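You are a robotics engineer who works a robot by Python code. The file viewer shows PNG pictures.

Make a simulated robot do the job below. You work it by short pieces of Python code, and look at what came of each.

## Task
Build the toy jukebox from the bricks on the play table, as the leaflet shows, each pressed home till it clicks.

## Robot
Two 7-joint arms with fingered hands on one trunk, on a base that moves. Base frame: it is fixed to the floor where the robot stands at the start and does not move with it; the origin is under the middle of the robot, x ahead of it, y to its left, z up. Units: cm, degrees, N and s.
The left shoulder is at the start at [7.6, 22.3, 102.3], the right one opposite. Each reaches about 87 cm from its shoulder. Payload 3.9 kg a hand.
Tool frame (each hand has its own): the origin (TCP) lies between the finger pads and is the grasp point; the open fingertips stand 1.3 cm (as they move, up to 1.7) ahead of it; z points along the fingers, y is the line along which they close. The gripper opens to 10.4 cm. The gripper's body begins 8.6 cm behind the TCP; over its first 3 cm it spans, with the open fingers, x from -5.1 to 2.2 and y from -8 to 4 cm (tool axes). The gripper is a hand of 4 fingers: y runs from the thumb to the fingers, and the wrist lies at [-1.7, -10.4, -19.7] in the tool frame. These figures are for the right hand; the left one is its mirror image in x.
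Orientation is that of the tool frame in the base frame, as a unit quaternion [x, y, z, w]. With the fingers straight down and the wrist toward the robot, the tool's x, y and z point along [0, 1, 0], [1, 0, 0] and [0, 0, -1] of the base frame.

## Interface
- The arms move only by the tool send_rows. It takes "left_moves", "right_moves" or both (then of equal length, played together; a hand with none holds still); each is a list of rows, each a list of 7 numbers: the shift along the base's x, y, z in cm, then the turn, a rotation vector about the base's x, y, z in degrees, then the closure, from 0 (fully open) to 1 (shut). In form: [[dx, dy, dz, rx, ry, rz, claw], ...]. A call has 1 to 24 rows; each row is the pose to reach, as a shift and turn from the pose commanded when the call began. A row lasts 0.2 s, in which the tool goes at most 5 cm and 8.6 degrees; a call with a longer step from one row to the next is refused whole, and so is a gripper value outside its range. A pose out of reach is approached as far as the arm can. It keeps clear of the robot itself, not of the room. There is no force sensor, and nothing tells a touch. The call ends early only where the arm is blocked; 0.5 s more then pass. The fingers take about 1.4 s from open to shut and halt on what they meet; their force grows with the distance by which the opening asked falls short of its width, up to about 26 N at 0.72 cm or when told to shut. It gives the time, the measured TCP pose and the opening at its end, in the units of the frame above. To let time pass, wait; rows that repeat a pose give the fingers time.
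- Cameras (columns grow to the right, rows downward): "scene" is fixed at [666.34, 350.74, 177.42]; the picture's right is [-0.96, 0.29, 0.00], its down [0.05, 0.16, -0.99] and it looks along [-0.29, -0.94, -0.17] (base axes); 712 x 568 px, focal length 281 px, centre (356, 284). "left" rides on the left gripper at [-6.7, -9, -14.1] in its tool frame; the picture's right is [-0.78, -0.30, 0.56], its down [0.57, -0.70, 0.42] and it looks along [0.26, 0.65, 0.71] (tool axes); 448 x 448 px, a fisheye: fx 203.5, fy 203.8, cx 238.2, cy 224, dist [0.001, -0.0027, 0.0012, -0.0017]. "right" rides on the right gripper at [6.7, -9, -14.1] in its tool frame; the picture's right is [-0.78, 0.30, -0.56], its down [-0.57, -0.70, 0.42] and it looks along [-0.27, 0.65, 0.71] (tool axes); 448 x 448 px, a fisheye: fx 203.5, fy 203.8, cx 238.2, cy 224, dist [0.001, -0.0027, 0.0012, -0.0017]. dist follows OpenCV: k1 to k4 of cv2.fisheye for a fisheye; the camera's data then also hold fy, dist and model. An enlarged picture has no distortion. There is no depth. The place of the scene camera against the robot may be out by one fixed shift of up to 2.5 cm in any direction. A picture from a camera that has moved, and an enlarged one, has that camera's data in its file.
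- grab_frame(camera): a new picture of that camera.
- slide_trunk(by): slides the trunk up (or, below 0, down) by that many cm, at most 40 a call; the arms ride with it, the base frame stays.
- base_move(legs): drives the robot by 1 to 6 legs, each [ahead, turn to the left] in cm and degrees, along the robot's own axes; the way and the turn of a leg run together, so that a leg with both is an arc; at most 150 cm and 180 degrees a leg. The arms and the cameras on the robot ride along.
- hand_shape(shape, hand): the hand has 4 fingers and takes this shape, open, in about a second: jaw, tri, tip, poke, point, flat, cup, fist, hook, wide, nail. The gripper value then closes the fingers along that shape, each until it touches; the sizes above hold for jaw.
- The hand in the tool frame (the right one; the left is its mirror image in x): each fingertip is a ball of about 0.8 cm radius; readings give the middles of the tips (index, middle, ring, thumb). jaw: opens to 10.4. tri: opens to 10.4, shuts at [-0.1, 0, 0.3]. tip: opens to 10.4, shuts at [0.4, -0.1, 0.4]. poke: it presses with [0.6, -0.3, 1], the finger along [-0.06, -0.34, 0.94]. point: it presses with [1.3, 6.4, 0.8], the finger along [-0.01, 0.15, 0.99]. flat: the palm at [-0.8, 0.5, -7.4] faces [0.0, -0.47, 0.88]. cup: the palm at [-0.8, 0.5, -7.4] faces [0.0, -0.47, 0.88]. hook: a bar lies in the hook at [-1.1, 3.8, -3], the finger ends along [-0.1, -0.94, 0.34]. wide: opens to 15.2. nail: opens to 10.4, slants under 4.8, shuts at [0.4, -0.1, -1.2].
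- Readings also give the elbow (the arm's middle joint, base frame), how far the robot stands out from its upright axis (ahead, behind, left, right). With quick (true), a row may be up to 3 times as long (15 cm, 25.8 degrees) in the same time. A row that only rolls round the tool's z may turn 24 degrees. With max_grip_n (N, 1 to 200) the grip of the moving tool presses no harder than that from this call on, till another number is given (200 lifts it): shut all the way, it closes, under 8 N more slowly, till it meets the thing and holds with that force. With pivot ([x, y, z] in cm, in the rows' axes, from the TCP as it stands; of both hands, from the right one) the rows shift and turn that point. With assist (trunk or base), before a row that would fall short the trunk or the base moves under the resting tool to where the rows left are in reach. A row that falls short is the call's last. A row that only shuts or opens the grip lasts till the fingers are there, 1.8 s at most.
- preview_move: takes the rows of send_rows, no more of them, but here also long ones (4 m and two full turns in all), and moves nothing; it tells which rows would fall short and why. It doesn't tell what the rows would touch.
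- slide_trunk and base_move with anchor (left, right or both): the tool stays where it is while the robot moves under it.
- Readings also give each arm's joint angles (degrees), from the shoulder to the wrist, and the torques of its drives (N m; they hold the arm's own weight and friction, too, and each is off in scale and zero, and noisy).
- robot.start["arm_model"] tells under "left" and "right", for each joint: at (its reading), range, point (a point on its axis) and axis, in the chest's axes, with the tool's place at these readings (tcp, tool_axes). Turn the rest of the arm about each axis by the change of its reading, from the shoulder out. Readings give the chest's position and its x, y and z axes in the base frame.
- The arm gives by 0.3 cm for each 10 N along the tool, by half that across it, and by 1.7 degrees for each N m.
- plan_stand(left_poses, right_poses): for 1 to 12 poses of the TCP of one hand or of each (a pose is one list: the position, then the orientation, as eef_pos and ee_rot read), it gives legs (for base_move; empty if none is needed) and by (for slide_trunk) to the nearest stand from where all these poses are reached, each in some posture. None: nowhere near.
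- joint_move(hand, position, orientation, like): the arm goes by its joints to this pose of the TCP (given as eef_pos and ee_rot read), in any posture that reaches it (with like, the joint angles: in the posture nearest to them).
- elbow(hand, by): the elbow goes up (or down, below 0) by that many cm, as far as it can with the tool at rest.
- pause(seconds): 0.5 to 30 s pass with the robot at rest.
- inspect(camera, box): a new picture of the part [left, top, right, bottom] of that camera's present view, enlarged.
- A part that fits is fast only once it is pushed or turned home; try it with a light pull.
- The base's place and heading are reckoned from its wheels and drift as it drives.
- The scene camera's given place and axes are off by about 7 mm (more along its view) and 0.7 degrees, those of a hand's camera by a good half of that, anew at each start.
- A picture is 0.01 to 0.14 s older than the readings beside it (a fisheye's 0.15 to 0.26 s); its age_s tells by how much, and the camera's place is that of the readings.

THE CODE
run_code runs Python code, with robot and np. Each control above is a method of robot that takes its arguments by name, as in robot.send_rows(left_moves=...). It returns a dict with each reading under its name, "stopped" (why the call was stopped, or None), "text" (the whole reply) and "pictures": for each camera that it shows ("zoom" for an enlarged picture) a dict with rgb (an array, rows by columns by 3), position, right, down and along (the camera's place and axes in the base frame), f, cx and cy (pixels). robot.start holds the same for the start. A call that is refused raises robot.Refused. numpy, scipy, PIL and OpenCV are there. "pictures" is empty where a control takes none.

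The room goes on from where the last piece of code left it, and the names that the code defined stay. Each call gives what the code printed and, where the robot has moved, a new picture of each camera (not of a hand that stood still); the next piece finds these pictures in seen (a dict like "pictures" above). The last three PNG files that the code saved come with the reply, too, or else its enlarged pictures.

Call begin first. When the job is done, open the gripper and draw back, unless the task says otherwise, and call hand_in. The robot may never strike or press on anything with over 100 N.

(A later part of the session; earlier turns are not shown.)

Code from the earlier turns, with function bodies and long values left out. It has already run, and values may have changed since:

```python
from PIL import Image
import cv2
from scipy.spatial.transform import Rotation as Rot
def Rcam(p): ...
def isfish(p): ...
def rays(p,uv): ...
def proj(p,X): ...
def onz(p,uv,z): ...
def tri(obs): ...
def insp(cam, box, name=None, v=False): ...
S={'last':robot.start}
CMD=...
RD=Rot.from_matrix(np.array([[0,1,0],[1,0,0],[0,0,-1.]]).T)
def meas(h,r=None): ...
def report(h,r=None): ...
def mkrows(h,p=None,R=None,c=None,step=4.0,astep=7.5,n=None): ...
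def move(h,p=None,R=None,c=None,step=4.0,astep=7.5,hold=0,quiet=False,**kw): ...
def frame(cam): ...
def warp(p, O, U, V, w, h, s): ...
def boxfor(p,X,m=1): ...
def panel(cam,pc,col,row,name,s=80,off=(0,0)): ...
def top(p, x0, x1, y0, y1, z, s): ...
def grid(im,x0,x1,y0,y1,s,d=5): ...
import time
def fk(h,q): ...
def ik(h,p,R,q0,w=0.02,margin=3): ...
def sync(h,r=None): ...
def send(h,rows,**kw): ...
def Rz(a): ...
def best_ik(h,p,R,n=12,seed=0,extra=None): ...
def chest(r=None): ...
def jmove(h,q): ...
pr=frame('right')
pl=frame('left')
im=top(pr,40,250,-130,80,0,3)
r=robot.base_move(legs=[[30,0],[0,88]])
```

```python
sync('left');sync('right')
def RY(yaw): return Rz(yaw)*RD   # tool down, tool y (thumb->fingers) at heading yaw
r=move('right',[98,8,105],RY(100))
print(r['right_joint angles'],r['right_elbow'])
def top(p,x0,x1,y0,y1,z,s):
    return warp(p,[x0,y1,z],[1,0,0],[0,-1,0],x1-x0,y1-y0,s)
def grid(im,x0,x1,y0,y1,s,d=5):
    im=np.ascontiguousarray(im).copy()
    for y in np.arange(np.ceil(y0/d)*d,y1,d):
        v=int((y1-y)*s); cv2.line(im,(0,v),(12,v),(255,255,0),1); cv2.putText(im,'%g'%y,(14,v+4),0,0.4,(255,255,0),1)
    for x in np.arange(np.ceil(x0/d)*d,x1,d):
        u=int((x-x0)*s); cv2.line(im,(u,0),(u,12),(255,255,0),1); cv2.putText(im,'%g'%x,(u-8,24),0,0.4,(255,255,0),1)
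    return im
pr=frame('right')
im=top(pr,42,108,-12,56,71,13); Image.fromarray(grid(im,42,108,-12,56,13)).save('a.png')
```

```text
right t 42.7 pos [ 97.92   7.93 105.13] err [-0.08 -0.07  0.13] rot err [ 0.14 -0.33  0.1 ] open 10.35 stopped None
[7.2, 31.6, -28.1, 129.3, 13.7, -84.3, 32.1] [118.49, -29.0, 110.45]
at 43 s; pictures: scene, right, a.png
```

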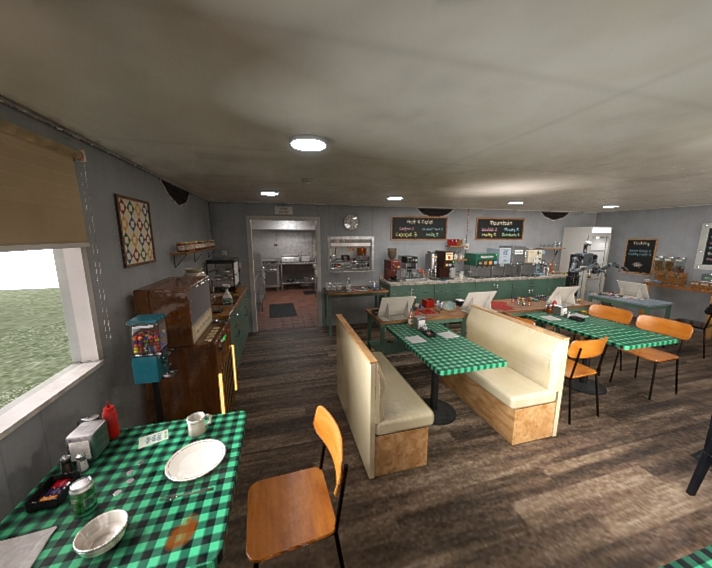

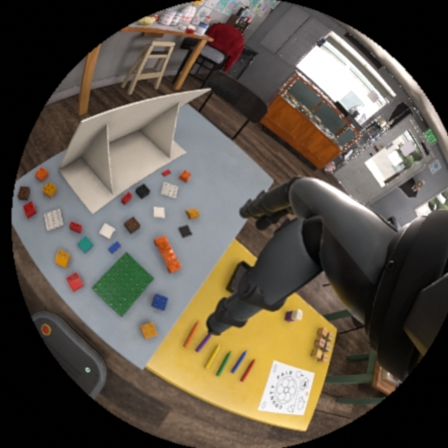

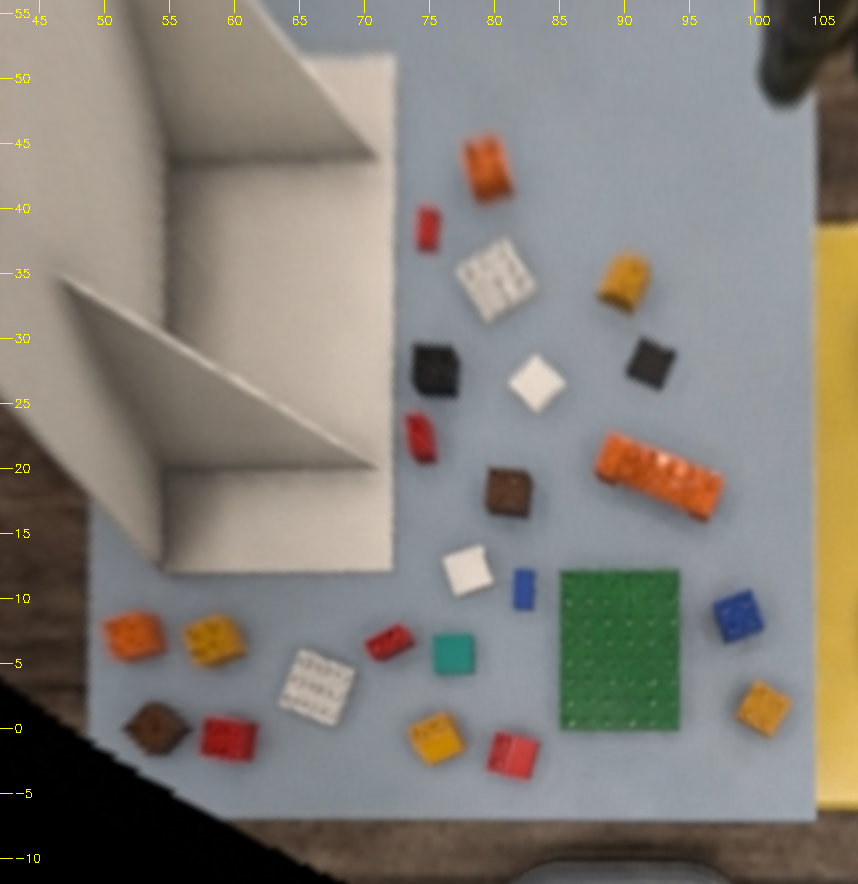

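```python
def reach(h,p,R,q0=None,cz=None):
    c,A=chest(); c=c.copy()
    if cz is not None: c[2]=cz
    q0=S['last'][h+'_joint angles'] if q0 is None else q0
    q,e=ik(h,A.T@(np.array(p)-c),Rot.from_matrix(A.T)*R,np.array(q0,float))
    return q,e,c+(A@fk(h,q)[2].T).T
def pv(h,p=None,R=None):
    rows=mkrows(h,p,R)[:24]
    t=robot.preview_move(**{h+'_moves':[[float(x) for x in w] for w in rows]})['text']
    print([l for l in t.split('\n') if 'fingertips' not in l])
pv('left',[50,-2,108],RY(60))
```

```text
['every row is in reach']
at 43 s; pictures: scene
```

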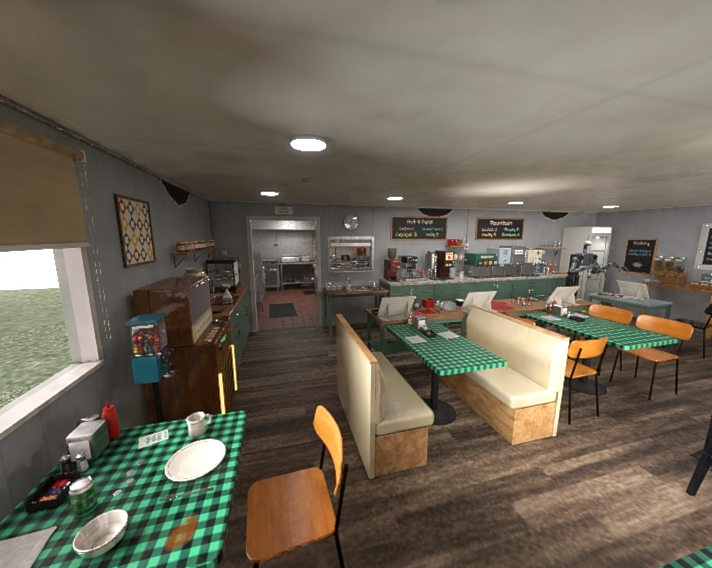

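```python
r=move('left',[50,-4,110],RY(50)); print(r['left_joint angles'],r['left_elbow'])
r=move('right',[96,8,107],RY(150)); print(r['right_joint angles'],r['right_elbow'])
r=robot.slide_trunk(by=-20); S['last']=r
for h in CMD: CMD[h]['p']=CMD[h]['p']+[0,0,-20]; report(h)
r=move('right',[92,12,84],RY(180)); print(r['right_joint angles'],r['right_elbow'])
pr=frame('right')
X=[[85,0,71],[94.5,0,71],[85,12.5,71],[94.5,12.5,71]]
z=insp('right',boxfor(pr,X,4),'a.png',v=True)
```

```text
left t 45.6 pos [ 49.91  -3.89 110.1 ] err [-0.09  0.11  0.1 ] rot err [-0.07  0.15  0.01] open 10.4 stopped None
[-39.1, 62.3, 30.1, 143.9, 80.3, -63.4, -14.2] [34.38, -45.13, 126.14]
right t 47.5 pos [ 96.08   7.9  107.17] err [ 0.08 -0.1   0.17] rot err [0.36 0.07 0.41] open 10.35 stopped None
[16.5, 41.1, -20.3, 124.5, 60.0, -79.5, -14.4] [122.78, -24.65, 114.67]
left t 50.5 pos [50.04 -3.88 90.16] err [0.04 0.12 0.16] rot err [-0.15 -0.07  0.12] open 10.4 stopped None
right t 50.5 pos [95.91  7.77 87.17] err [-0.09 -0.23  0.17] rot err [0.3  0.17 0.26] open 10.35 stopped None
right t 51.8 pos [91.95 11.79 84.05] err [-0.05 -0.21  0.05] rot err [-0.08  0.08  0.16] open 10.35 stopped None
[32.8, 35.5, -28.4, 102.0, 76.7, -84.0, -45.6] [118.83, -16.88, 96.73]
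2.97 times; it has an f, cx and cy of its own
at 52 s; pictures: scene, right, left, a.png
```

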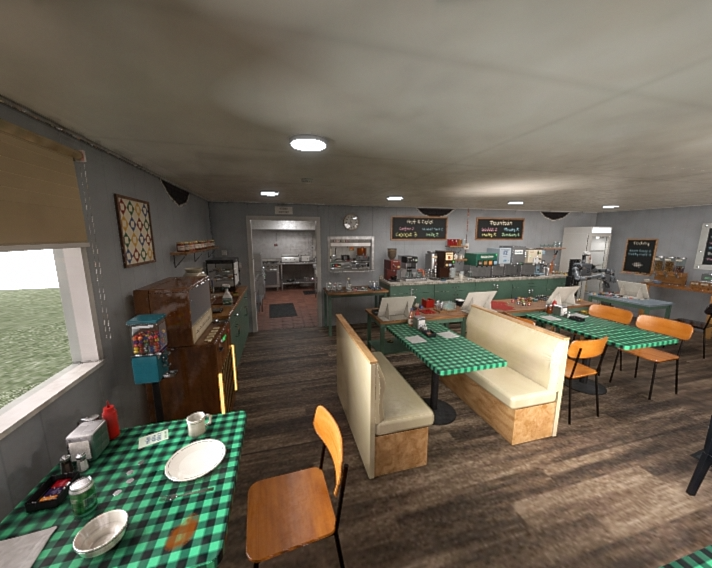

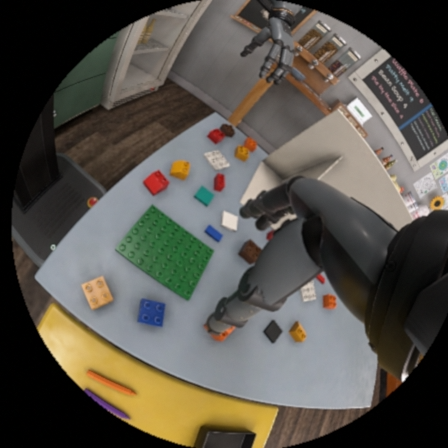

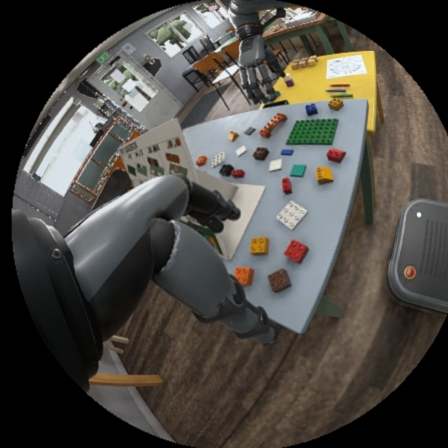

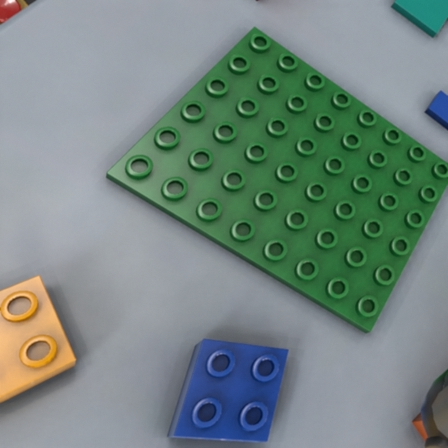

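```python
def up(im,k=2): return cv2.resize(im,None,fx=k,fy=k,interpolation=cv2.INTER_CUBIC)
def save(im,name): Image.fromarray(np.ascontiguousarray(im)).save(name)
z=insp('right',[135,220,215,300],v=True); save(up(z['rgb']),'a.png')
save(grid(top(z,84,96,-1,14,71,60),84,96,-1,14,60,1),'b.png')
z2=insp('right',[125,285,185,345],v=True); save(up(z2['rgb']),'c.png')
```

```text
4.66 times; it has an f, cx and cy of its own
4.82 times; it has an f, cx and cy of its own
at 52 s; pictures: a.png, b.png, c.png
```

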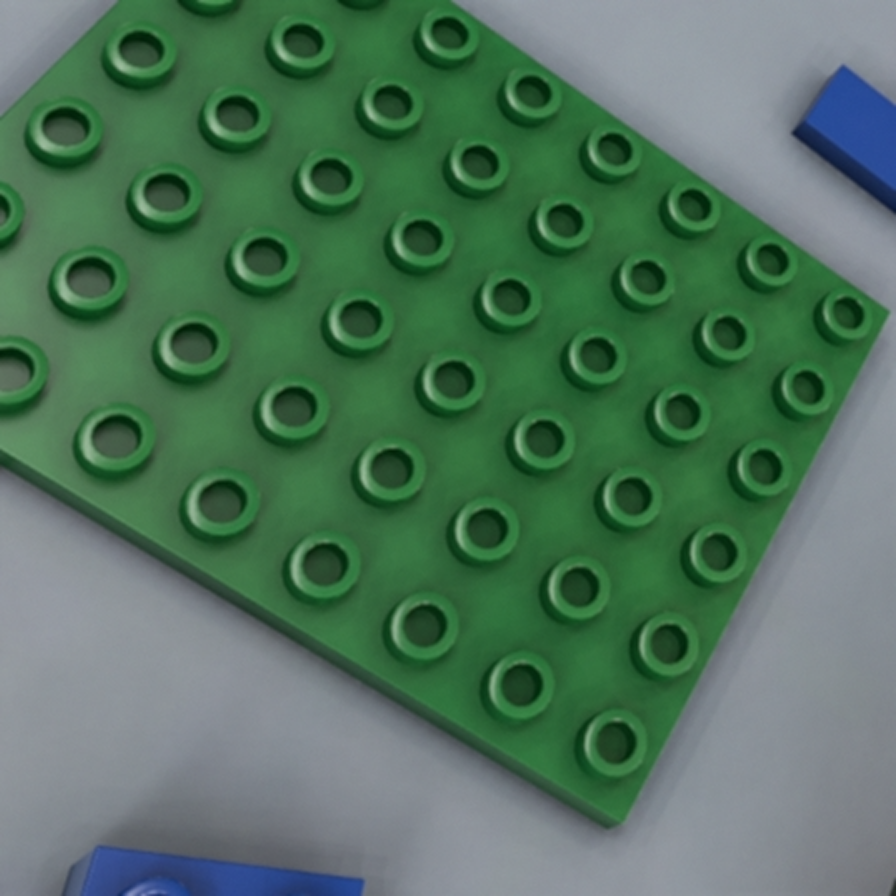

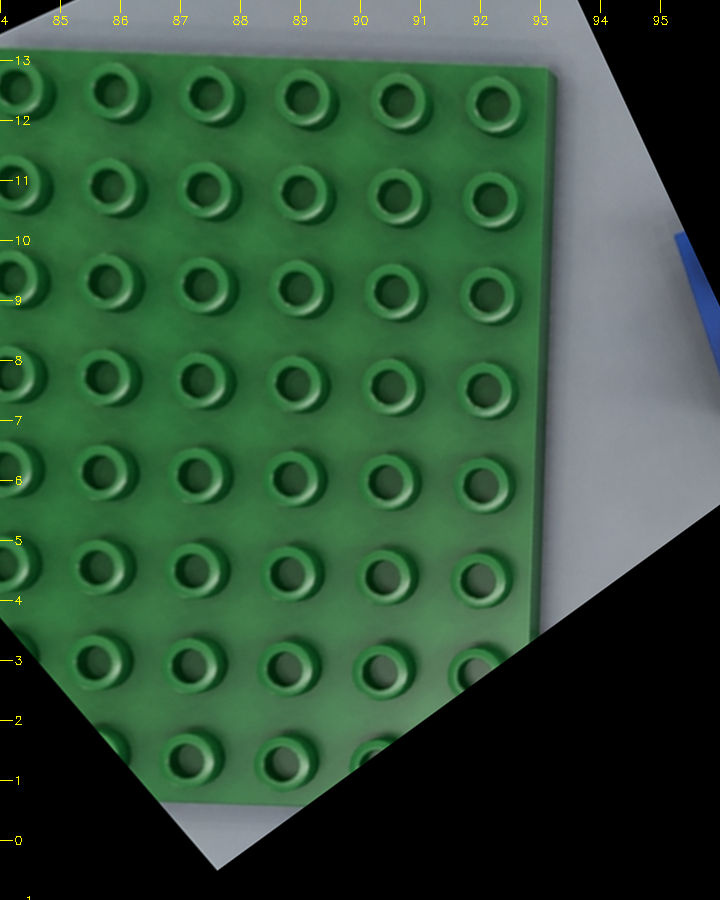

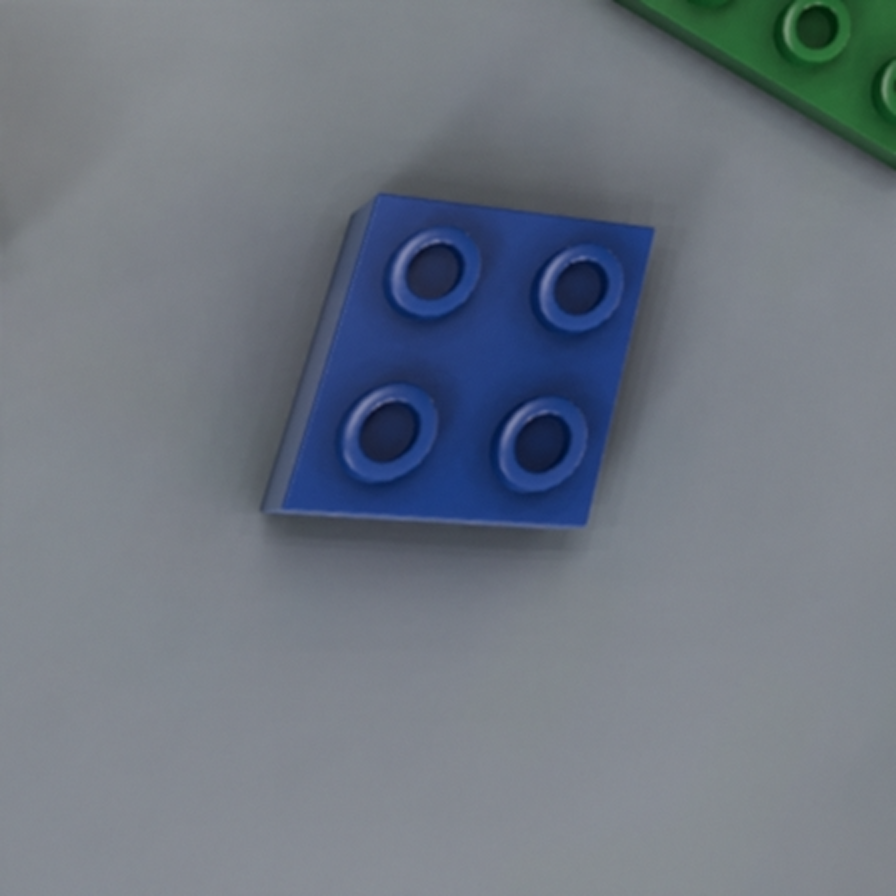

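```python
lib=r'''
import numpy as np, cv2
from scipy.spatial.transform import Rotation as Rot
from scipy.optimize import least_squares
from scipy.ndimage import map_coordinates, gaussian_filter
PITCH=1.6; HB=1.92; HP=0.64; HS=0.34; RO=0.47; RI=0.30; GAP=0.02
def T_of(p,R):
    T=np.eye(4); T[:3,:3]=R.as_matrix(); T[:3,3]=p; return T
def Tz(x,y,z,yaw): return T_of([x,y,z],Rot.from_rotvec([0,0,yaw],degrees=True))
def Tv(v): return T_of(v[:3],Rot.from_rotvec(v[3:6],degrees=True))
def vT(T): return np.r_[T[:3,3],Rot.from_matrix(T[:3,:3]).as_rotvec(degrees=True)]
def ap(T,P): return np.asarray(P)@T[:3,:3].T+T[:3,3]
inv=np.linalg.inv
def boxplanes(lo,hi):
    return np.array([[1,0,0,hi[0]],[-1,0,0,-lo[0]],[0,1,0,hi[1]],[0,-1,0,-lo[1]],[0,0,1,hi[2]],[0,0,-1,-lo[2]]],float)
class Part:
    # origin: middle of the underside. nx along x, ny along y
    def __init__(s,nx,ny,h,studs=True,kind='box',ds=0.12):
        s.nx,s.ny,s.h,s.kind=nx,ny,h,kind
        a=nx*PITCH/2-GAP; b=ny*PITCH/2-GAP; s.a,s.b=a,b
        P=[];D=[];K=[]
        def seg(A,B,k):
            A=np.array(A,float);B=np.array(B,float);L=np.linalg.norm(B-A); n=max(2,int(L/ds))
            for t in (np.arange(n)+.5)/n:
                if min(t,1-t)*L<0.08: continue
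                P.append(A+(B-A)*t);D.append((B-A)/L);K.append(k)
        def loop(pts,k):
            for i in range(len(pts)): seg(pts[i],pts[(i+1)%len(pts)],k)
        s.solids=[boxplanes([-a,-b,0],[a,b,h])]
        sq=[(-a,-b),(a,-b),(a,b),(-a,b)]
        s.studs=[((i-(nx-1)/2)*PITCH,(j-(ny-1)/2)*PITCH) for i in range(nx) for j in range(ny)] if studs else []
        if kind=='slope':   # falls toward -y, studs at +y
            lip=0.45; s.studs=[c for c in s.studs if c[1]>0]
            loop([(x,y,0) for x,y in sq],1)
            loop([(-a,0,h),(a,0,h),(a,b,h),(-a,b,h)],0)
            seg((-a,-b,lip),(a,-b,lip),0)
            for x in(-a,a):
                seg((x,-b,lip),(x,0,h),0); seg((x,b,0),(x,b,h),2); seg((x,-b,0),(x,-b,lip),2)
            n=np.array([0,-(h-lip),b]); n=n/np.linalg.norm(n)
            s.solids=[np.vstack([s.solids[0],np.r_[n,n[2]*h]])]
        elif kind=='arch':  # long way y
            loop([(x,y,h) for x,y in sq],0)
            for sg in(-1,1):
                loop([(-a,sg*b,0),(a,sg*b,0),(a,sg*(b-1.56),0),(-a,sg*(b-1.56),0)],1)
            for x,y in sq: seg((x,y,0),(x,y,h),2)
        else:
            loop([(x,y,h) for x,y in sq],0); loop([(x,y,0) for x,y in sq],1)
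            for x,y in sq: seg((x,y,0),(x,y,h),2)
        for cx,cy in s.studs:
            for r,k,n in((RO,3,16),(RI,4,12)):
                for t in np.arange(n)*2*np.pi/n:
                    P.append([cx+r*np.cos(t),cy+r*np.sin(t),h+HS-0.02]);D.append([-np.sin(t),np.cos(t),0]);K.append(k)
            an=np.arange(8)*np.pi/4
            pl=[[np.cos(t),np.sin(t),0,cx*np.cos(t)+cy*np.sin(t)+RO] for t in an]+[[0,0,1,h+HS-0.02],[0,0,-1,-h+0.1]]
            s.solids.append(np.array(pl))
        s.P=np.array(P);s.D=np.array(D);s.K=np.array(K)
def hidden(Pw,C,scene,eps=0.015):
    out=np.zeros(len(Pw),bool)
    for part,T in scene:
        Ti=inv(T); P=ap(Ti,Pw); d=ap(Ti,C)-P
        for pl in part.solids:
            num=pl[:,3]-eps-P@pl[:,:3].T; den=d@pl[:,:3].T
            with np.errstate(divide='ignore',invalid='ignore'): t=num/den
            t0=np.where(den<0,t,0).max(1); t1=np.where(den>0,t,1).min(1)
            out|=(np.maximum(t0,0)<np.minimum(t1,1))
    return out
def pj(p,Pw):
    c=(Pw-p['position'])@np.array([p['right'],p['down'],p['along']]).T
    return np.stack([p['cx']+p['f']*c[...,0]/c[...,2],p['cy']+p['f']*c[...,1]/c[...,2]],-1)
def camT(p):
    R=Rot.from_matrix(np.array([p['right'],p['down'],p['along']]).T); return T_of(p['position'],R)
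def withT(p,T):
    q=dict(p); q['position']=T[:3,3].copy(); q['right'],q['down'],q['along']=T[:3,0].copy(),T[:3,1].copy(),T[:3,2].copy(); return q
def prep(p):
    if '_im' not in p:
        im=np.sqrt(p['rgb'].astype(np.float32)+8)*16
        p['_im']=cv2.GaussianBlur(im,(0,0),0.7)
    return p['_im']
def samp(im,uv):
    sh=uv.shape[:-1]; u=uv.reshape(-1,2).astype(np.float32)-0.5
    n=len(u); m=int(np.ceil(n/1000)); u=np.vstack([u,np.zeros((m*1000-n,2),np.float32)]).reshape(m,1000,2)
    o=cv2.remap(im,u[...,0],u[...,1],cv2.INTER_LINEAR,borderMode=cv2.BORDER_REPLICATE)
    return o.reshape(m*1000,-1)[:n].reshape(sh+(-1,))
def visible(p,part,T,scene=(),kinds=None):
    Pw=ap(T,part.P); uv=pj(p,Pw); H,W=p['rgb'].shape[:2]
    ok=(uv[:,0]>4)&(uv[:,0]<W-4)&(uv[:,1]>4)&(uv[:,1]<H-4)
    if kinds is not None: ok&=np.isin(part.K,kinds)
    i=np.where(ok)[0]
    if len(i): i=i[~hidden(Pw[i],p['position'],[(part,T)]+list(scene))]
    if 'mask' in p and len(i):
        i=i[~p['mask'][uv[i,1].astype(int),uv[i,0].astype(int)]]
    return i
def normals(p,part,T,i):
    Pw=ap(T,part.P[i]); uv=pj(p,Pw); t=pj(p,Pw+0.01*part.D[i]@T[:3,:3].T)-uv
    t/=np.linalg.norm(t,axis=1)[:,None]+1e-9
    return uv,t,np.stack([-t[:,1],t[:,0]],1)
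def search(p,part,T,i,rng,thr=2.0):
    im=prep(p); uv,t,n=normals(p,part,T,i)
    s=np.arange(-rng-1.5,rng+1.51,0.5)
    prof=sum(samp(im,uv[:,None]+s[None,:,None]*n[:,None]+k*t[:,None]) for k in(-1.2,0,1.2))/3
    g=np.linalg.norm(prof[:,2:]-prof[:,:-2],axis=2); s=s[1:-1]
    pk=(g[:,1:-1]>=g[:,2:])&(g[:,1:-1]>=g[:,:-2])
    sc=np.where(pk,np.minimum(g[:,1:-1],12+0.2*g[:,1:-1]),0)*np.exp(-0.5*(s[1:-1]/(rng*0.7))**2)
    j=sc.argmax(1)+1; a=np.arange(len(j))
    g0,g1,g2=g[a,j-1],g[a,j],g[a,j+1]
    off=s[j]+0.5*np.clip(0.5*(g0-g2)/np.minimum(g0-2*g1+g2,-1e-6),-1,1)
    ok=(sc.max(1)>0)&(g1>thr)
    return i[ok],(uv+off[:,None]*n)[ok],n[ok],np.sqrt(np.minimum(g1[ok],12)/12)
def score(p,part,T,i,blur=1.5):
    key='_b%g'%blur
    if key not in p: p[key]=cv2.GaussianBlur(prep(p),(0,0),blur)
    uv,t,n=normals(p,part,T,i)
    g=np.linalg.norm(samp(p[key],uv+n*blur)-samp(p[key],uv-n*blur),axis=1)
    return np.sqrt(np.minimum(g,40)).sum()
def delta(T,v):  # shift in base axes, turn about the part's own origin
    Q=T.copy(); Q[:3,:3]=Rot.from_rotvec(v[3:6],degrees=True).as_matrix()@T[:3,:3]; Q[:3,3]=T[:3,3]+v[:3]; return Q
def coarse(ps,part,T,rxy=0.6,dxy=0.1,ryaw=6,dyaw=3,scene=(),kinds=None,blur=2.0):
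    idx=[visible(p,part,T,scene,kinds) for p in ps]
    idx=[i[::max(1,len(i)//250)] for i in idx]
    g=np.arange(-rxy,rxy+1e-6,dxy); G=np.array([[x,y,0] for x in g for y in g]); best=(-1,None)
    for yw in np.arange(-ryaw,ryaw+1e-6,dyaw):
        Q=delta(T,np.array([0,0,0,0,0,yw])); tot=np.zeros(len(G))
        for p,i in zip(ps,idx):
            if not len(i): continue
            key='_b%g'%blur
            if key not in p: p[key]=cv2.GaussianBlur(prep(p),(0,0),blur)
            _,t,n=normals(p,part,Q,i); uv=pj(p,ap(Q,part.P[i])[None]+G[:,None])
            tot+=np.sqrt(np.minimum(np.linalg.norm(samp(p[key],uv+n*blur)-samp(p[key],uv-n*blur),axis=2),40)).sum(1)
        k=tot.argmax()
        if tot[k]>best[0]: best=(tot[k],delta(Q,np.r_[G[k],0,0,0]))
    return best[1]
def fit(ps,part,T,dof=(0,1,5),scene=(),rngs=(6,4,3,2.5,2),kinds=None,prior=None,full=False):
    dof=list(dof); T0=T.copy()
    for rng in rngs:
        obs=[]
        for p in ps:
            i=visible(p,part,T,scene,kinds)
            if len(i): obs.append((p,)+search(p,part,T,i,rng))
        def f(x):
            v=np.zeros(6); v[dof]=x; Q=delta(T,v)
            e=[((pj(p,ap(Q,part.P[i]))-uv)*n).sum(1)*w for p,i,uv,n,w in obs]
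            if prior is not None:
                d=np.r_[Q[:3,3]-T0[:3,3],Rot.from_matrix(Q[:3,:3]@T0[:3,:3].T).as_rotvec(degrees=True)]
                e.append(np.repeat(d/np.array(prior),9)/3)
            return np.concatenate(e)
        s=least_squares(f,np.zeros(len(dof)),loss='cauchy',f_scale=max(0.5,rng/4),x_scale=np.array([.1,.1,.1,2,2,2])[dof],diff_step=None)
        v=np.zeros(6); v[dof]=s.x; T=delta(T,v)
    e=s.fun; info={'n':len(e),'med':round(float(np.median(np.abs(e))),2),'inl':round(float((np.abs(e)<1).mean()),2)}
    return (T,info,obs) if full else (T,info)
def overlay(p,items,scene=(),k=2,gain=1.0):
    im=cv2.resize(p['rgb'],None,fx=k,fy=k,interpolation=cv2.INTER_CUBIC)
    if gain!=1: im=(255*(im/255.)**(1/gain)).astype(np.uint8)
    cols=[(255,0,255),(0,255,255),(255,255,0)]
    for m,(part,T) in enumerate(items):
        i=visible(p,part,T,[x for x in list(scene)+list(items) if x[1] is not T])
        for u,v in pj(p,ap(T,part.P[i]))*k-0.5:
            cv2.circle(im,(int(u*16),int(v*16)),12,cols[min(m,1)],-1,cv2.LINE_AA,4)
    return im
'''
open('lib.py','w').write(lib); exec(lib)
PLATE=Part(6,8,HP)
z=insp('right',[112,195,222,305],v=True)
t0=time.time()
T=coarse([z],PLATE,Tz(88.2,6.8,69.8,-2),rxy=0.6,ryaw=2,dyaw=1); print(vT(T))
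T,info=fit([z],PLATE,T,dof=range(6)); print(vT(T),info,time.time()-t0)
save(overlay(z,[(PLATE,T)]),'a.png'); TP=T
```

```text
3.22 times; it has an f, cx and cy of its own
[88.   6.9 69.8  0.   0.  -2. ]
[ 8.79662139e+01  6.84804514e+00  6.97788534e+01  3.14322666e-01
 -5.70134363e-02 -2.00143454e+00] {'n': 1812, 'med': 0.34, 'inl': 0.95} 0.4351651668548584
at 52 s; pictures: a.png
```

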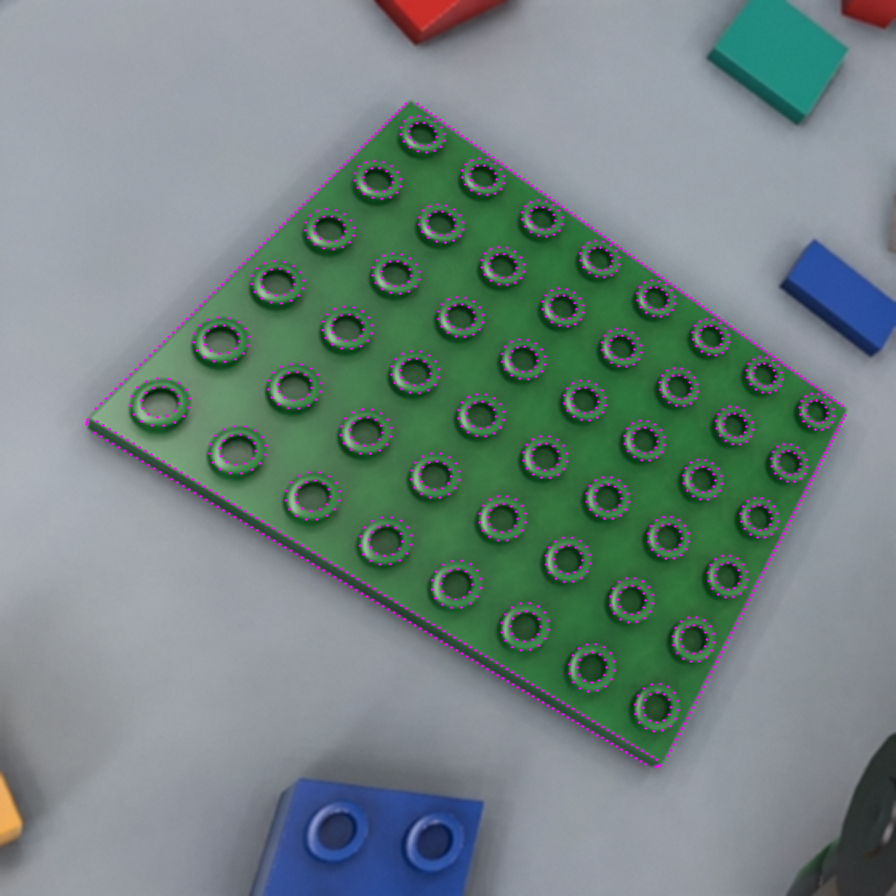

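```python
def wait(s=0.5):
    r=robot.pause(seconds=s); S['last']=r; return r
def corners(part,T,m=0.0):
    return ap(T,[[x*(part.a+m),y*(part.b+m),zz] for x in(-1,1) for y in(-1,1) for zz in(0,part.h+HS)])
def shot(h,X,m=3,minbox=76):
    p=frame(h); b=boxfor(p,X,m)
    c=np.array([b[0]+b[2],b[1]+b[3]])/2; d=max(b[2]-b[0],b[3]-b[1],minbox)/2
    z=insp(h,[max(0,c[0]-d),max(0,c[1]-d),min(448,c[0]+d),min(448,c[1]+d)])
    z['h']=h; z['cmd']=T_of(CMD[h]['p'],CMD[h]['R']); z['raw']=camT(z); z['q']=S['last'][h+'_joint angles']; z['read']=T_of(*meas(h))
    return z
CAL=[]
poses=[(180,0,0,(6,3,13)),(180,0,0,(7,0,9)),(160,0,0,(7,2,10)),(135,0,0,(7,3,11)),(110,0,0,(7,2,12)),(150,12,0,(8,2,14)),(150,-12,0,(7,5,13)),(170,0,12,(8,2,14)),(170,0,-12,(7,2,15)),(200,0,0,(7,3,11)),(180,0,0,(6,6,18)),(180,0,0,(6,3,13))]
for yaw,ax,ay,off in poses:
    R=RY(yaw)*Rot.from_rotvec([ax,ay,0],degrees=True); p=TP[:3,3]-R.apply(off)
    assert p[2]>78.5,p
    r=move('right',p,R)
    if r['stopped']: break
    wait()
    z=shot('right',corners(PLATE,TP)); 
    T=coarse([z],PLATE,TP,rxy=0.8,ryaw=1,dyaw=1); T,info=fit([z],PLATE,T,dof=range(6)); z['T']=T
    print('   ',np.round(vT(T),2),info,z['f']); CAL.append(z)
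def sheet(ims,n=4,w=300):
    ims=[cv2.resize(i,(w,int(w*i.shape[0]/i.shape[1])),interpolation=cv2.INTER_AREA) for i in ims]
    while len(ims)%n: ims.append(ims[0]*0)
    return np.vstack([np.hstack(ims[i:i+n]) for i in range(0,len(ims),n)])
save(sheet([overlay(z,[(PLATE,z['T'])]) for z in CAL]),'a.png')
```

```text
right t 52.5 pos [90.95 12.55 82.93] err [-0.02 -0.3   0.15] rot err [-0.08  0.08  0.  ] open 10.35 stopped None
    [87.99  6.94 69.77  0.16 -0.3  -1.78] {'n': 1811, 'med': 0.34, 'inl': 0.95} 614.7
right t 53.8 pos [87.89 13.53 79.03] err [-0.08 -0.32  0.25] rot err [-0.08  0.08 -0.08] open 10.35 stopped None
    [88.07  6.94 69.51 -0.94  1.02 -1.56] {'n': 1815, 'med': 0.6, 'inl': 0.69} 459.4
right t 55.2 pos [92.14 12.55 80.01] err [-0.1  -0.19  0.23] rot err [ 0.03  0.16 -0.04] open 10.35 stopped None
    [88.25  7.06 69.67  0.15 -0.48 -1.84] {'n': 1815, 'med': 0.33, 'inl': 0.93} 581.1
right t 57.0 pos [95.01  9.47 81.07] err [-0.03 -0.21  0.29] rot err [ 0.23  0.34 -0.33] open 10.35 stopped None
    [ 8.851e+01  7.150e+00  6.969e+01  2.000e-02 -6.100e-01 -1.800e+00] {'n': 1892, 'med': 0.35, 'inl': 0.87} 648.7
right t 58.7 pos [95.03  7.21 81.87] err [-0.2  -0.15  0.09] rot err [ 0.05  0.36 -0.3 ] open 10.35 stopped None
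    [88.75  7.14 69.74  0.18 -0.78 -1.78] {'n': 1777, 'med': 0.32, 'inl': 0.93} 558.4
right t 60.8 pos [91.04 14.15 84.11] err [-0.1  -0.1   0.22] rot err [-0.09  0.01  0.24] open 10.35 stopped None
    [88.29  7.19 69.66 -0.19 -0.39 -1.77] {'n': 1816, 'med': 0.35, 'inl': 0.91} 666.6
right t 62.5 pos [98.    8.71 81.59] err [-0.04 -0.4   0.13] rot err [0.27 0.11 0.07] open 10.36 stopped None
    [ 8.813e+01  7.140e+00  6.991e+01 -1.000e-02 -1.000e-01 -1.730e+00] {'n': 1891, 'med': 0.4, 'inl': 0.83} 771.3
right t 64.8 pos [91.74 16.78 81.78] err [-0.06 -0.29 -0.03] rot err [-0.14  0.02 -0.03] open 10.36 stopped None
    [88.29  6.97 69.57  1.17  0.68 -1.97] {'n': 1796, 'med': 0.46, 'inl': 0.76} 564.7
right t 66.7 pos [90.55  9.97 86.07] err [-0.03 -0.2   0.16] rot err [ 0.14 -0.02 -0.03] open 10.36 stopped None
    [ 8.809e+01  7.050e+00  6.970e+01  6.000e-02 -4.200e-01 -1.780e+00] {'n': 1895, 'med': 0.34, 'inl': 0.92} 623.9
right t 69.3 pos [88.18 14.25 80.99] err [-0.21 -0.2   0.21] rot err [ 0.    0.   -0.05] open 10.36 stopped None
    [88.14  6.84 69.77  0.1   0.93 -1.76] {'n': 1701, 'med': 0.67, 'inl': 0.67} 571.1
right t 70.9 pos [93.94 12.7  88.11] err [-0.03 -0.15  0.33] rot err [-0.08  0.24 -0.16] open 10.36 stopped None
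    [88.13  6.88 69.75  0.21 -0.19 -1.67] {'n': 1813, 'med': 0.34, 'inl': 0.96} 759.7
right t 72.2 pos [90.98 12.78 83.07] err [ 0.01 -0.07  0.29] rot err [-0.24  0.08  0.16] open 10.36 stopped None
    [88.15  6.93 69.53 -0.35  0.66 -1.56] {'n': 1774, 'med': 0.54, 'inl': 0.7} 615.7
at 73 s; pictures: scene, right, a.png
```

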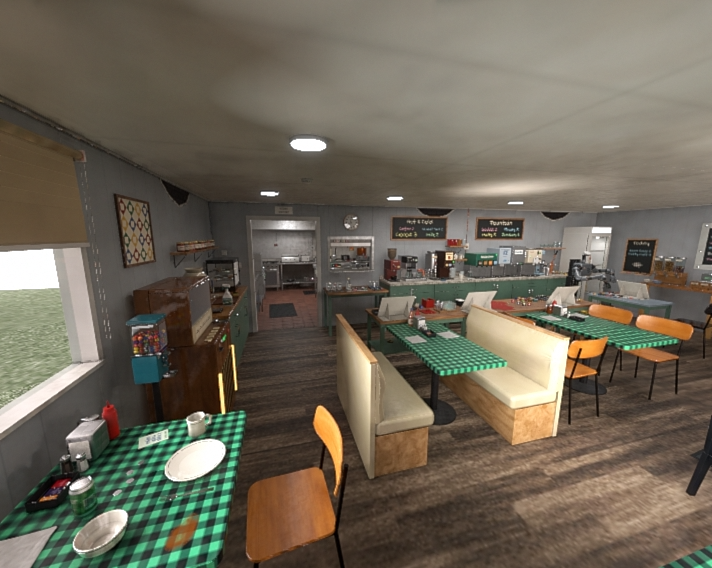

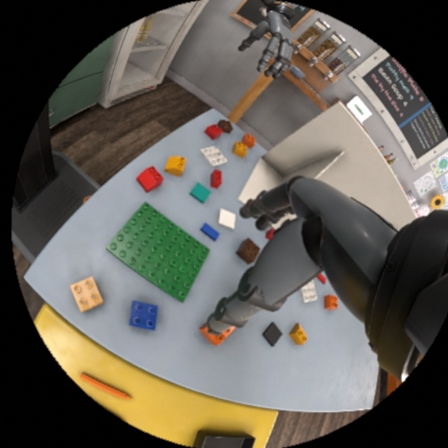

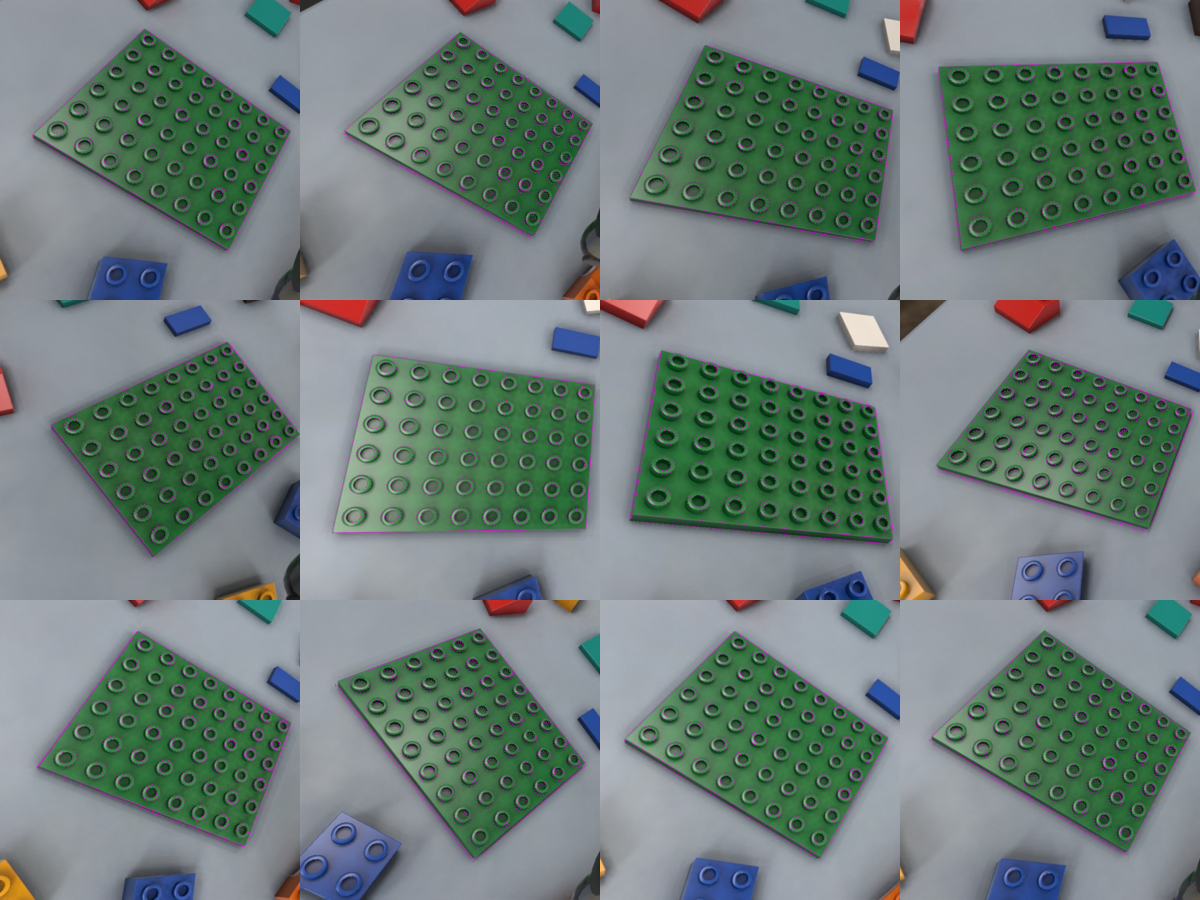

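```python
def mfit(ps,part,T,n=6,sig=(.06,.06,.06,.4,.4,.4),seed=0,**kw):
    rng=np.random.default_rng(seed); best=None; dof=list(kw.get('dof',(0,1,5)))
    for k in range(n):
        v=np.zeros(6)
        if k: v[dof]=(rng.normal(size=6)*sig)[dof]
        Q,info=fit(ps,part,delta(T,v),**kw)
        s=info['inl']*info['n']/(0.5+info['med'])
        if best is None or s>best[0]: best=(s,Q,info)
    return best[1],best[2]
for z in CAL:
    T0=delta(z['T'],np.zeros(6)); v=vT(T0); T0=Tv(np.r_[v[:2],69.75,0.1,-0.4,-1.78])
    T0=coarse([z],PLATE,T0,rxy=0.3,dxy=0.05,ryaw=0,blur=1.2)
    z['T'],info=mfit([z],PLATE,T0,n=6,dof=range(6),rngs=(3,3,2,2,2)); print(np.round(vT(z['T']),2),info)
    z['CP']=inv(z['raw'])@z['T']
X0={'right':inv(CAL[0]['read'])@CAL[0]['raw']}
def handeye(CAL,key,X0,TP0):
    def res(x):
        X=X0@Tv(x[:6]); P=delta(TP0,x[6:12]); out=[]
        for z in CAL:
            Q=z[key]@X@z['CP']
            out.append(np.r_[Q[:3,3]-P[:3,3],Rot.from_matrix(Q[:3,:3]@P[:3,:3].T).as_rotvec(degrees=True)])
        return np.array(out)
    s=least_squares(lambda x:np.r_[(res(x)/[.05,.05,.05,.15,.15,.15]).ravel(),x[:6]/[.4,.4,.4,.5,.5,.5]],np.zeros(12),loss='soft_l1')
    return X0@Tv(s.x[:6]),delta(TP0,s.x[6:]),res(s.x),s.x
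np.set_printoptions(suppress=True,precision=3,linewidth=160)
for key in('cmd','read'):
    X,P,e,x=handeye(CAL,key,X0['right'],TP); print(key,x[:6],vT(P),'\n',e.std(0)); print(e)
```

```text
[88.09  6.92 69.64  0.29  0.18 -1.79] {'n': 1769, 'med': 0.54, 'inl': 0.73}
[88.02  6.91 69.7   0.13 -0.33 -1.75] {'n': 1804, 'med': 0.31, 'inl': 0.95}
[88.25  7.06 69.67  0.15 -0.48 -1.84] {'n': 1815, 'med': 0.33, 'inl': 0.93}
[ 8.851e+01  7.160e+00  6.969e+01  3.000e-02 -6.200e-01 -1.810e+00] {'n': 1891, 'med': 0.35, 'inl': 0.88}
[88.75  7.14 69.74  0.18 -0.78 -1.78] {'n': 1776, 'med': 0.32, 'inl': 0.93}
[88.29  7.18 69.68 -0.33 -0.47 -1.75] {'n': 1814, 'med': 0.33, 'inl': 0.95}
[ 8.813e+01  7.140e+00  6.991e+01 -1.000e-02 -9.000e-02 -1.730e+00] {'n': 1891, 'med': 0.4, 'inl': 0.83}
[88.29  6.98 69.58  1.35  0.56 -1.99] {'n': 1855, 'med': 0.44, 'inl': 0.78}
[ 8.809e+01  7.050e+00  6.970e+01  6.000e-02 -4.300e-01 -1.780e+00] {'n': 1895, 'med': 0.33, 'inl': 0.92}
[87.97  6.86 69.55  0.14  0.29 -1.82] {'n': 1772, 'med': 0.51, 'inl': 0.69}
[88.13  6.88 69.74  0.15 -0.23 -1.66] {'n': 1811, 'med': 0.37, 'inl': 0.94}
[ 8.807e+01  6.920e+00  6.971e+01  8.000e-02 -2.300e-01 -1.750e+00] {'n': 1810, 'med': 0.34, 'inl': 0.96}
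cmd [-0.202  0.009 -0.616 -0.308 -0.023  1.074] [88.635  6.762 69.843 -0.423 -0.229 -2.686] 
 [0.087 0.085 0.097 0.402 0.3   0.099]
[[-0.039  0.048 -0.021  0.183  0.344 -0.031]
 [-0.107  0.069 -0.017 -0.023 -0.224 -0.008]
 [-0.03  -0.104 -0.02  -0.062 -0.06  -0.023]
 [ 0.043 -0.086  0.034 -0.053 -0.199  0.106]
 [ 0.034  0.009  0.088  0.389 -0.048  0.141]
 [-0.073 -0.083 -0.015 -0.465 -0.104 -0.123]
 [-0.002  0.136  0.201 -0.191  0.69   0.05 ]
 [ 0.227  0.045  0.252  1.244  0.637 -0.237]
 [-0.017  0.051 -0.004 -0.143  0.053  0.031]
 [ 0.112  0.028 -0.022  0.031  0.222  0.084]
 [ 0.059 -0.126 -0.051  0.03  -0.1   -0.008]
 [-0.043 -0.131 -0.078  0.031 -0.11  -0.052]]
read [-0.151  0.073 -0.51  -0.203 -0.107  0.607] [88.582  6.626 69.982 -0.272 -0.243 -2.262] 
 [0.09  0.047 0.054 0.387 0.245 0.091]
[[-0.024 -0.007 -0.116  0.162  0.352 -0.026]
 [-0.125 -0.014  0.027 -0.04  -0.218 -0.086]
 [-0.111 -0.022 -0.041 -0.014 -0.042  0.03 ]
 [ 0.058 -0.014  0.112  0.009 -0.098 -0.075]
 [-0.063  0.038 -0.022  0.301 -0.015  0.068]
 [ 0.018  0.038 -0.013 -0.527 -0.168  0.005]
 [ 0.059 -0.025  0.052 -0.205  0.26   0.086]
 [ 0.211 -0.018  0.001  1.159  0.645 -0.256]
 [-0.016  0.082 -0.004  0.039 -0.001 -0.011]
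 [-0.087  0.075 -0.043  0.109  0.226  0.039]
 [ 0.045 -0.099  0.011 -0.149 -0.093  0.077]
 [ 0.052 -0.006  0.035 -0.148 -0.103  0.033]]
at 73 s; pictures: none, as the robot has not moved
```

```python
for z in CAL:
    T0=z['read']@X@inv(z['raw']); T0=inv(T0)@P
    T1,i1=fit([z],PLATE,T0,dof=range(6),rngs=(8,5,3),kinds=(0,1,2),prior=(.3,.3,.3,.5,.5,.5))
    T2,i2=fit([z],PLATE,T1,dof=range(6),rngs=(2.5,2,2,2))
    T3,i3=fit([z],PLATE,z['T'],dof=range(6),rngs=(2,))
    print(vT(T1),i1['med'],vT(T2),i2,i3)
    if i2['med']<i3['med']: z['T']=T2
    z['CP']=inv(z['raw'])@z['T']
# dimension check
obsall=[]
for z in CAL:
    T,info,obs=fit([z],PLATE,z['T'],dof=range(6),rngs=(2.5,),full=True)
    if info['inl']>0.8: obsall.append((z,T,obs[0]))
def modP(x):
    Pp=PLATE.P.copy(); K=PLATE.K
    m=K<3; Pp[m,0]+=np.where(np.abs(Pp[m,0])>PLATE.a-1e-6,np.sign(Pp[m,0])*x[0],0); Pp[m,1]+=np.where(np.abs(Pp[m,1])>PLATE.b-1e-6,np.sign(Pp[m,1])*x[0],0)
    Pp[K==1,2]+=x[1]
    rad=np.cross(PLATE.D,[0,0,1])
    Pp[K==3]+=rad[K==3]*x[2]; Pp[K==4]+=rad[K==4]*x[3]; Pp[K==3,2]+=x[4]; Pp[K==4,2]+=x[5]
    return Pp
def f(x):
    Pp=modP(x); return np.concatenate([((pj(p,ap(delta(T,x[6+6*k:12+6*k]),Pp[i]))-uv)*n).sum(1)*w for k,(z,T,(p,i,uv,n,w)) in enumerate(obsall)])
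s=least_squares(f,np.zeros(6+6*len(obsall)),loss='cauchy',f_scale=.5); print('side,bottom,ro,ri,zo,zi',s.x[:6],np.median(abs(s.fun)))
```

```text
[88.041  6.932 69.648  0.144  2.088 -1.692] 0.25 [88.017  6.933 69.581  0.186  2.335 -1.71 ] {'n': 1776, 'med': 0.62, 'inl': 0.68} {'n': 1768, 'med': 0.54, 'inl': 0.73}
[88.002  6.889 69.611  0.436 -0.05  -1.85 ] 0.09 [88.018  6.911 69.699  0.129 -0.326 -1.753] {'n': 1804, 'med': 0.31, 'inl': 0.95} {'n': 1802, 'med': 0.31, 'inl': 0.95}
[88.221  7.05  69.551  0.475 -0.105 -1.909] 0.13 [88.25   7.06  69.666  0.148 -0.477 -1.836] {'n': 1815, 'med': 0.33, 'inl': 0.93} {'n': 1815, 'med': 0.34, 'inl': 0.93}
[88.496  7.135 69.59   0.474 -0.028 -1.893] 0.27 [88.508  7.155 69.689  0.034 -0.617 -1.806] {'n': 1891, 'med': 0.36, 'inl': 0.87} {'n': 1892, 'med': 0.35, 'inl': 0.87}
[88.718  7.16  69.566  0.444 -0.515 -1.76 ] 0.11 [88.754  7.135 69.735  0.183 -0.779 -1.778] {'n': 1776, 'med': 0.32, 'inl': 0.93} {'n': 1775, 'med': 0.32, 'inl': 0.93}
[88.272  7.214 69.53  -0.577  0.363 -1.729] 0.18 [88.282  7.191 69.643 -0.156 -0.255 -1.767] {'n': 1815, 'med': 0.36, 'inl': 0.88} {'n': 1814, 'med': 0.33, 'inl': 0.95}
[88.066  7.166 69.752  0.131  0.04  -1.764] 0.28 [88.134  7.141 69.913 -0.008 -0.093 -1.735] {'n': 1891, 'med': 0.4, 'inl': 0.83} {'n': 1890, 'med': 0.4, 'inl': 0.83}
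[88.206  6.947 69.606 -0.442 -1.059 -1.474] 0.33 [88.213  6.95  69.584 -1.003 -1.106 -1.494] {'n': 1809, 'med': 0.63, 'inl': 0.7} {'n': 1846, 'med': 0.44, 'inl': 0.78}
[88.125  7.038 69.603  0.276  1.565 -1.709] 0.39 [88.116  7.05  69.534  0.684  2.191 -1.791] {'n': 1896, 'med': 0.69, 'inl': 0.64} {'n': 1895, 'med': 0.33, 'inl': 0.92}
[88.038  6.832 69.751 -0.331 -0.703 -1.644] 0.28 [88.08   6.833 69.826 -0.001 -1.14  -1.9  ] {'n': 1810, 'med': 0.65, 'inl': 0.66} {'n': 1765, 'med': 0.51, 'inl': 0.7}
[88.097  6.864 69.63   0.45   0.079 -1.741] 0.14 [88.129  6.88  69.752  0.21  -0.194 -1.667] {'n': 1813, 'med': 0.34, 'inl': 0.96} {'n': 1812, 'med': 0.34, 'inl': 0.96}
[88.043  6.899 69.604  0.387  0.054 -1.856] 0.15 [88.067  6.917 69.708  0.087 -0.229 -1.757] {'n': 1809, 'med': 0.34, 'inl': 0.96} {'n': 1809, 'med': 0.34, 'inl': 0.96}
side,bottom,ro,ri,zo,zi [-0.003  0.066 -0.012 -0.011  0.098  0.095] 0.1909353765197399
at 73 s; pictures: none, as the robot has not moved
```

```python
lib=lib.replace('HS=0.34; RO=0.47; RI=0.30','HS=0.45; RO=0.46; RI=0.29'); open('lib.py','w').write(lib); exec(lib)
PLATE=Part(6,8,0.6)
for z in CAL:
    v=vT(z['T']); T0=Tv(np.r_[v[:2],69.6,0.3,-0.1,-1.8]); T0=coarse([z],PLATE,T0,rxy=0.3,dxy=0.05,ryaw=0,blur=1.2)
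    z['T'],info=mfit([z],PLATE,T0,n=5,dof=range(6),rngs=(3,3,2,2,2)); print(vT(z['T']),info)
    z['CP']=inv(z['raw'])@z['T']
obsall=[]
for z in CAL:
    T,info,obs=fit([z],PLATE,z['T'],dof=range(6),rngs=(2.5,),full=True)
    if info['inl']>0.8: obsall.append((z,T,obs[0]))
s=least_squares(f,np.zeros(6+6*len(obsall)),loss='cauchy',f_scale=.5); print('side,bottom,ro,ri,zo,zi',s.x[:6],np.median(abs(s.fun)))
for key in('cmd','read'):
    X,P,e,x=handeye(CAL,key,X0['right'],TP); print(key,x[:6],vT(P),'\n',e.std(0)); print(e)
```

```text
[88.141  6.919 69.653  0.169 -0.947 -1.777] {'n': 1732, 'med': 0.54, 'inl': 0.75}
[88.007  6.907 69.644  0.002  0.043 -1.746] {'n': 1801, 'med': 0.19, 'inl': 0.97}
[88.234  7.061 69.6    0.186 -0.101 -1.811] {'n': 1813, 'med': 0.2, 'inl': 0.96}
[88.491  7.161 69.62   0.131 -0.121 -1.75 ] {'n': 1892, 'med': 0.18, 'inl': 0.9}
[88.744  7.144 69.665  0.206 -0.248 -1.704] {'n': 1780, 'med': 0.17, 'inl': 0.98}
[88.284  7.188 69.632 -0.012  0.032 -1.827] {'n': 1813, 'med': 0.3, 'inl': 0.92}
[88.09   7.163 69.802  0.156  0.018 -1.76 ] {'n': 1857, 'med': 0.22, 'inl': 0.97}
[88.285  6.982 69.499  1.279  0.121 -1.922] {'n': 1832, 'med': 0.43, 'inl': 0.77}
[88.071  7.054 69.62   0.145  0.075 -1.73 ] {'n': 1896, 'med': 0.18, 'inl': 0.95}
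[88.116  6.857 69.599  0.943  0.123 -1.976] {'n': 1655, 'med': 0.51, 'inl': 0.74}
[88.294  6.864 69.646  0.103 -0.482 -1.623] {'n': 1700, 'med': 0.51, 'inl': 0.75}
[88.17   6.931 69.49   0.128 -0.292 -1.732] {'n': 1735, 'med': 0.52, 'inl': 0.74}
side,bottom,ro,ri,zo,zi [-0.003  0.024 -0.001 -0.001 -0.009 -0.009] 0.1944506302411716
cmd [-0.211 -0.067 -0.703 -0.206  0.215  0.465] [88.661  6.846 69.907  0.119 -0.083 -2.304] 
 [0.113 0.085 0.106 0.396 0.328 0.107]
[[-0.044  0.059  0.042  0.019 -0.861 -0.012]
 [-0.161  0.063 -0.038 -0.152  0.067  0.003]
 [-0.061 -0.108 -0.049 -0.045  0.045  0.01 ]
 [ 0.042 -0.093  0.006 -0.07  -0.175  0.167]
 [ 0.078 -0.013  0.06   0.111 -0.131  0.222]
 [-0.076 -0.042 -0.044 -0.269  0.078 -0.088]
 [-0.03   0.145  0.134 -0.022  0.403 -0.085]
 [ 0.202  0.096  0.174  1.16   0.112 -0.179]
 [-0.068  0.078 -0.02  -0.074  0.293  0.087]
 [ 0.191  0.013  0.06   0.767  0.125 -0.063]
 [ 0.172 -0.1   -0.096 -0.032 -0.437  0.035]
 [ 0.008 -0.103 -0.251  0.064 -0.257 -0.023]]
read [-0.206  0.026 -0.535 -0.14   0.146  0.143] [88.601  6.717 69.933  0.199 -0.079 -2.004] 
 [0.104 0.049 0.055 0.4   0.292 0.094]
[[-0.034 -0.01  -0.021  0.004 -0.855 -0.017]
 [-0.185 -0.037  0.038 -0.172  0.072 -0.081]
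 [-0.151 -0.035 -0.037  0.011  0.085  0.056]
 [ 0.051 -0.023  0.118  0.022 -0.03  -0.021]
 [-0.025  0.018 -0.017  0.085 -0.045  0.141]
 [ 0.015  0.061 -0.009 -0.29   0.034  0.021]
 [ 0.01  -0.011  0.023 -0.038  0.02  -0.039]
 [ 0.171  0.002 -0.038  1.077  0.1   -0.207]
 [-0.074  0.108  0.013  0.114  0.277  0.045]
 [-0.013  0.044  0.073  0.844  0.106 -0.116]
 [ 0.151 -0.087 -0.001 -0.211 -0.432  0.113]
 [ 0.098  0.007 -0.106 -0.116 -0.252  0.054]]
at 73 s; pictures: none, as the robot has not moved
```

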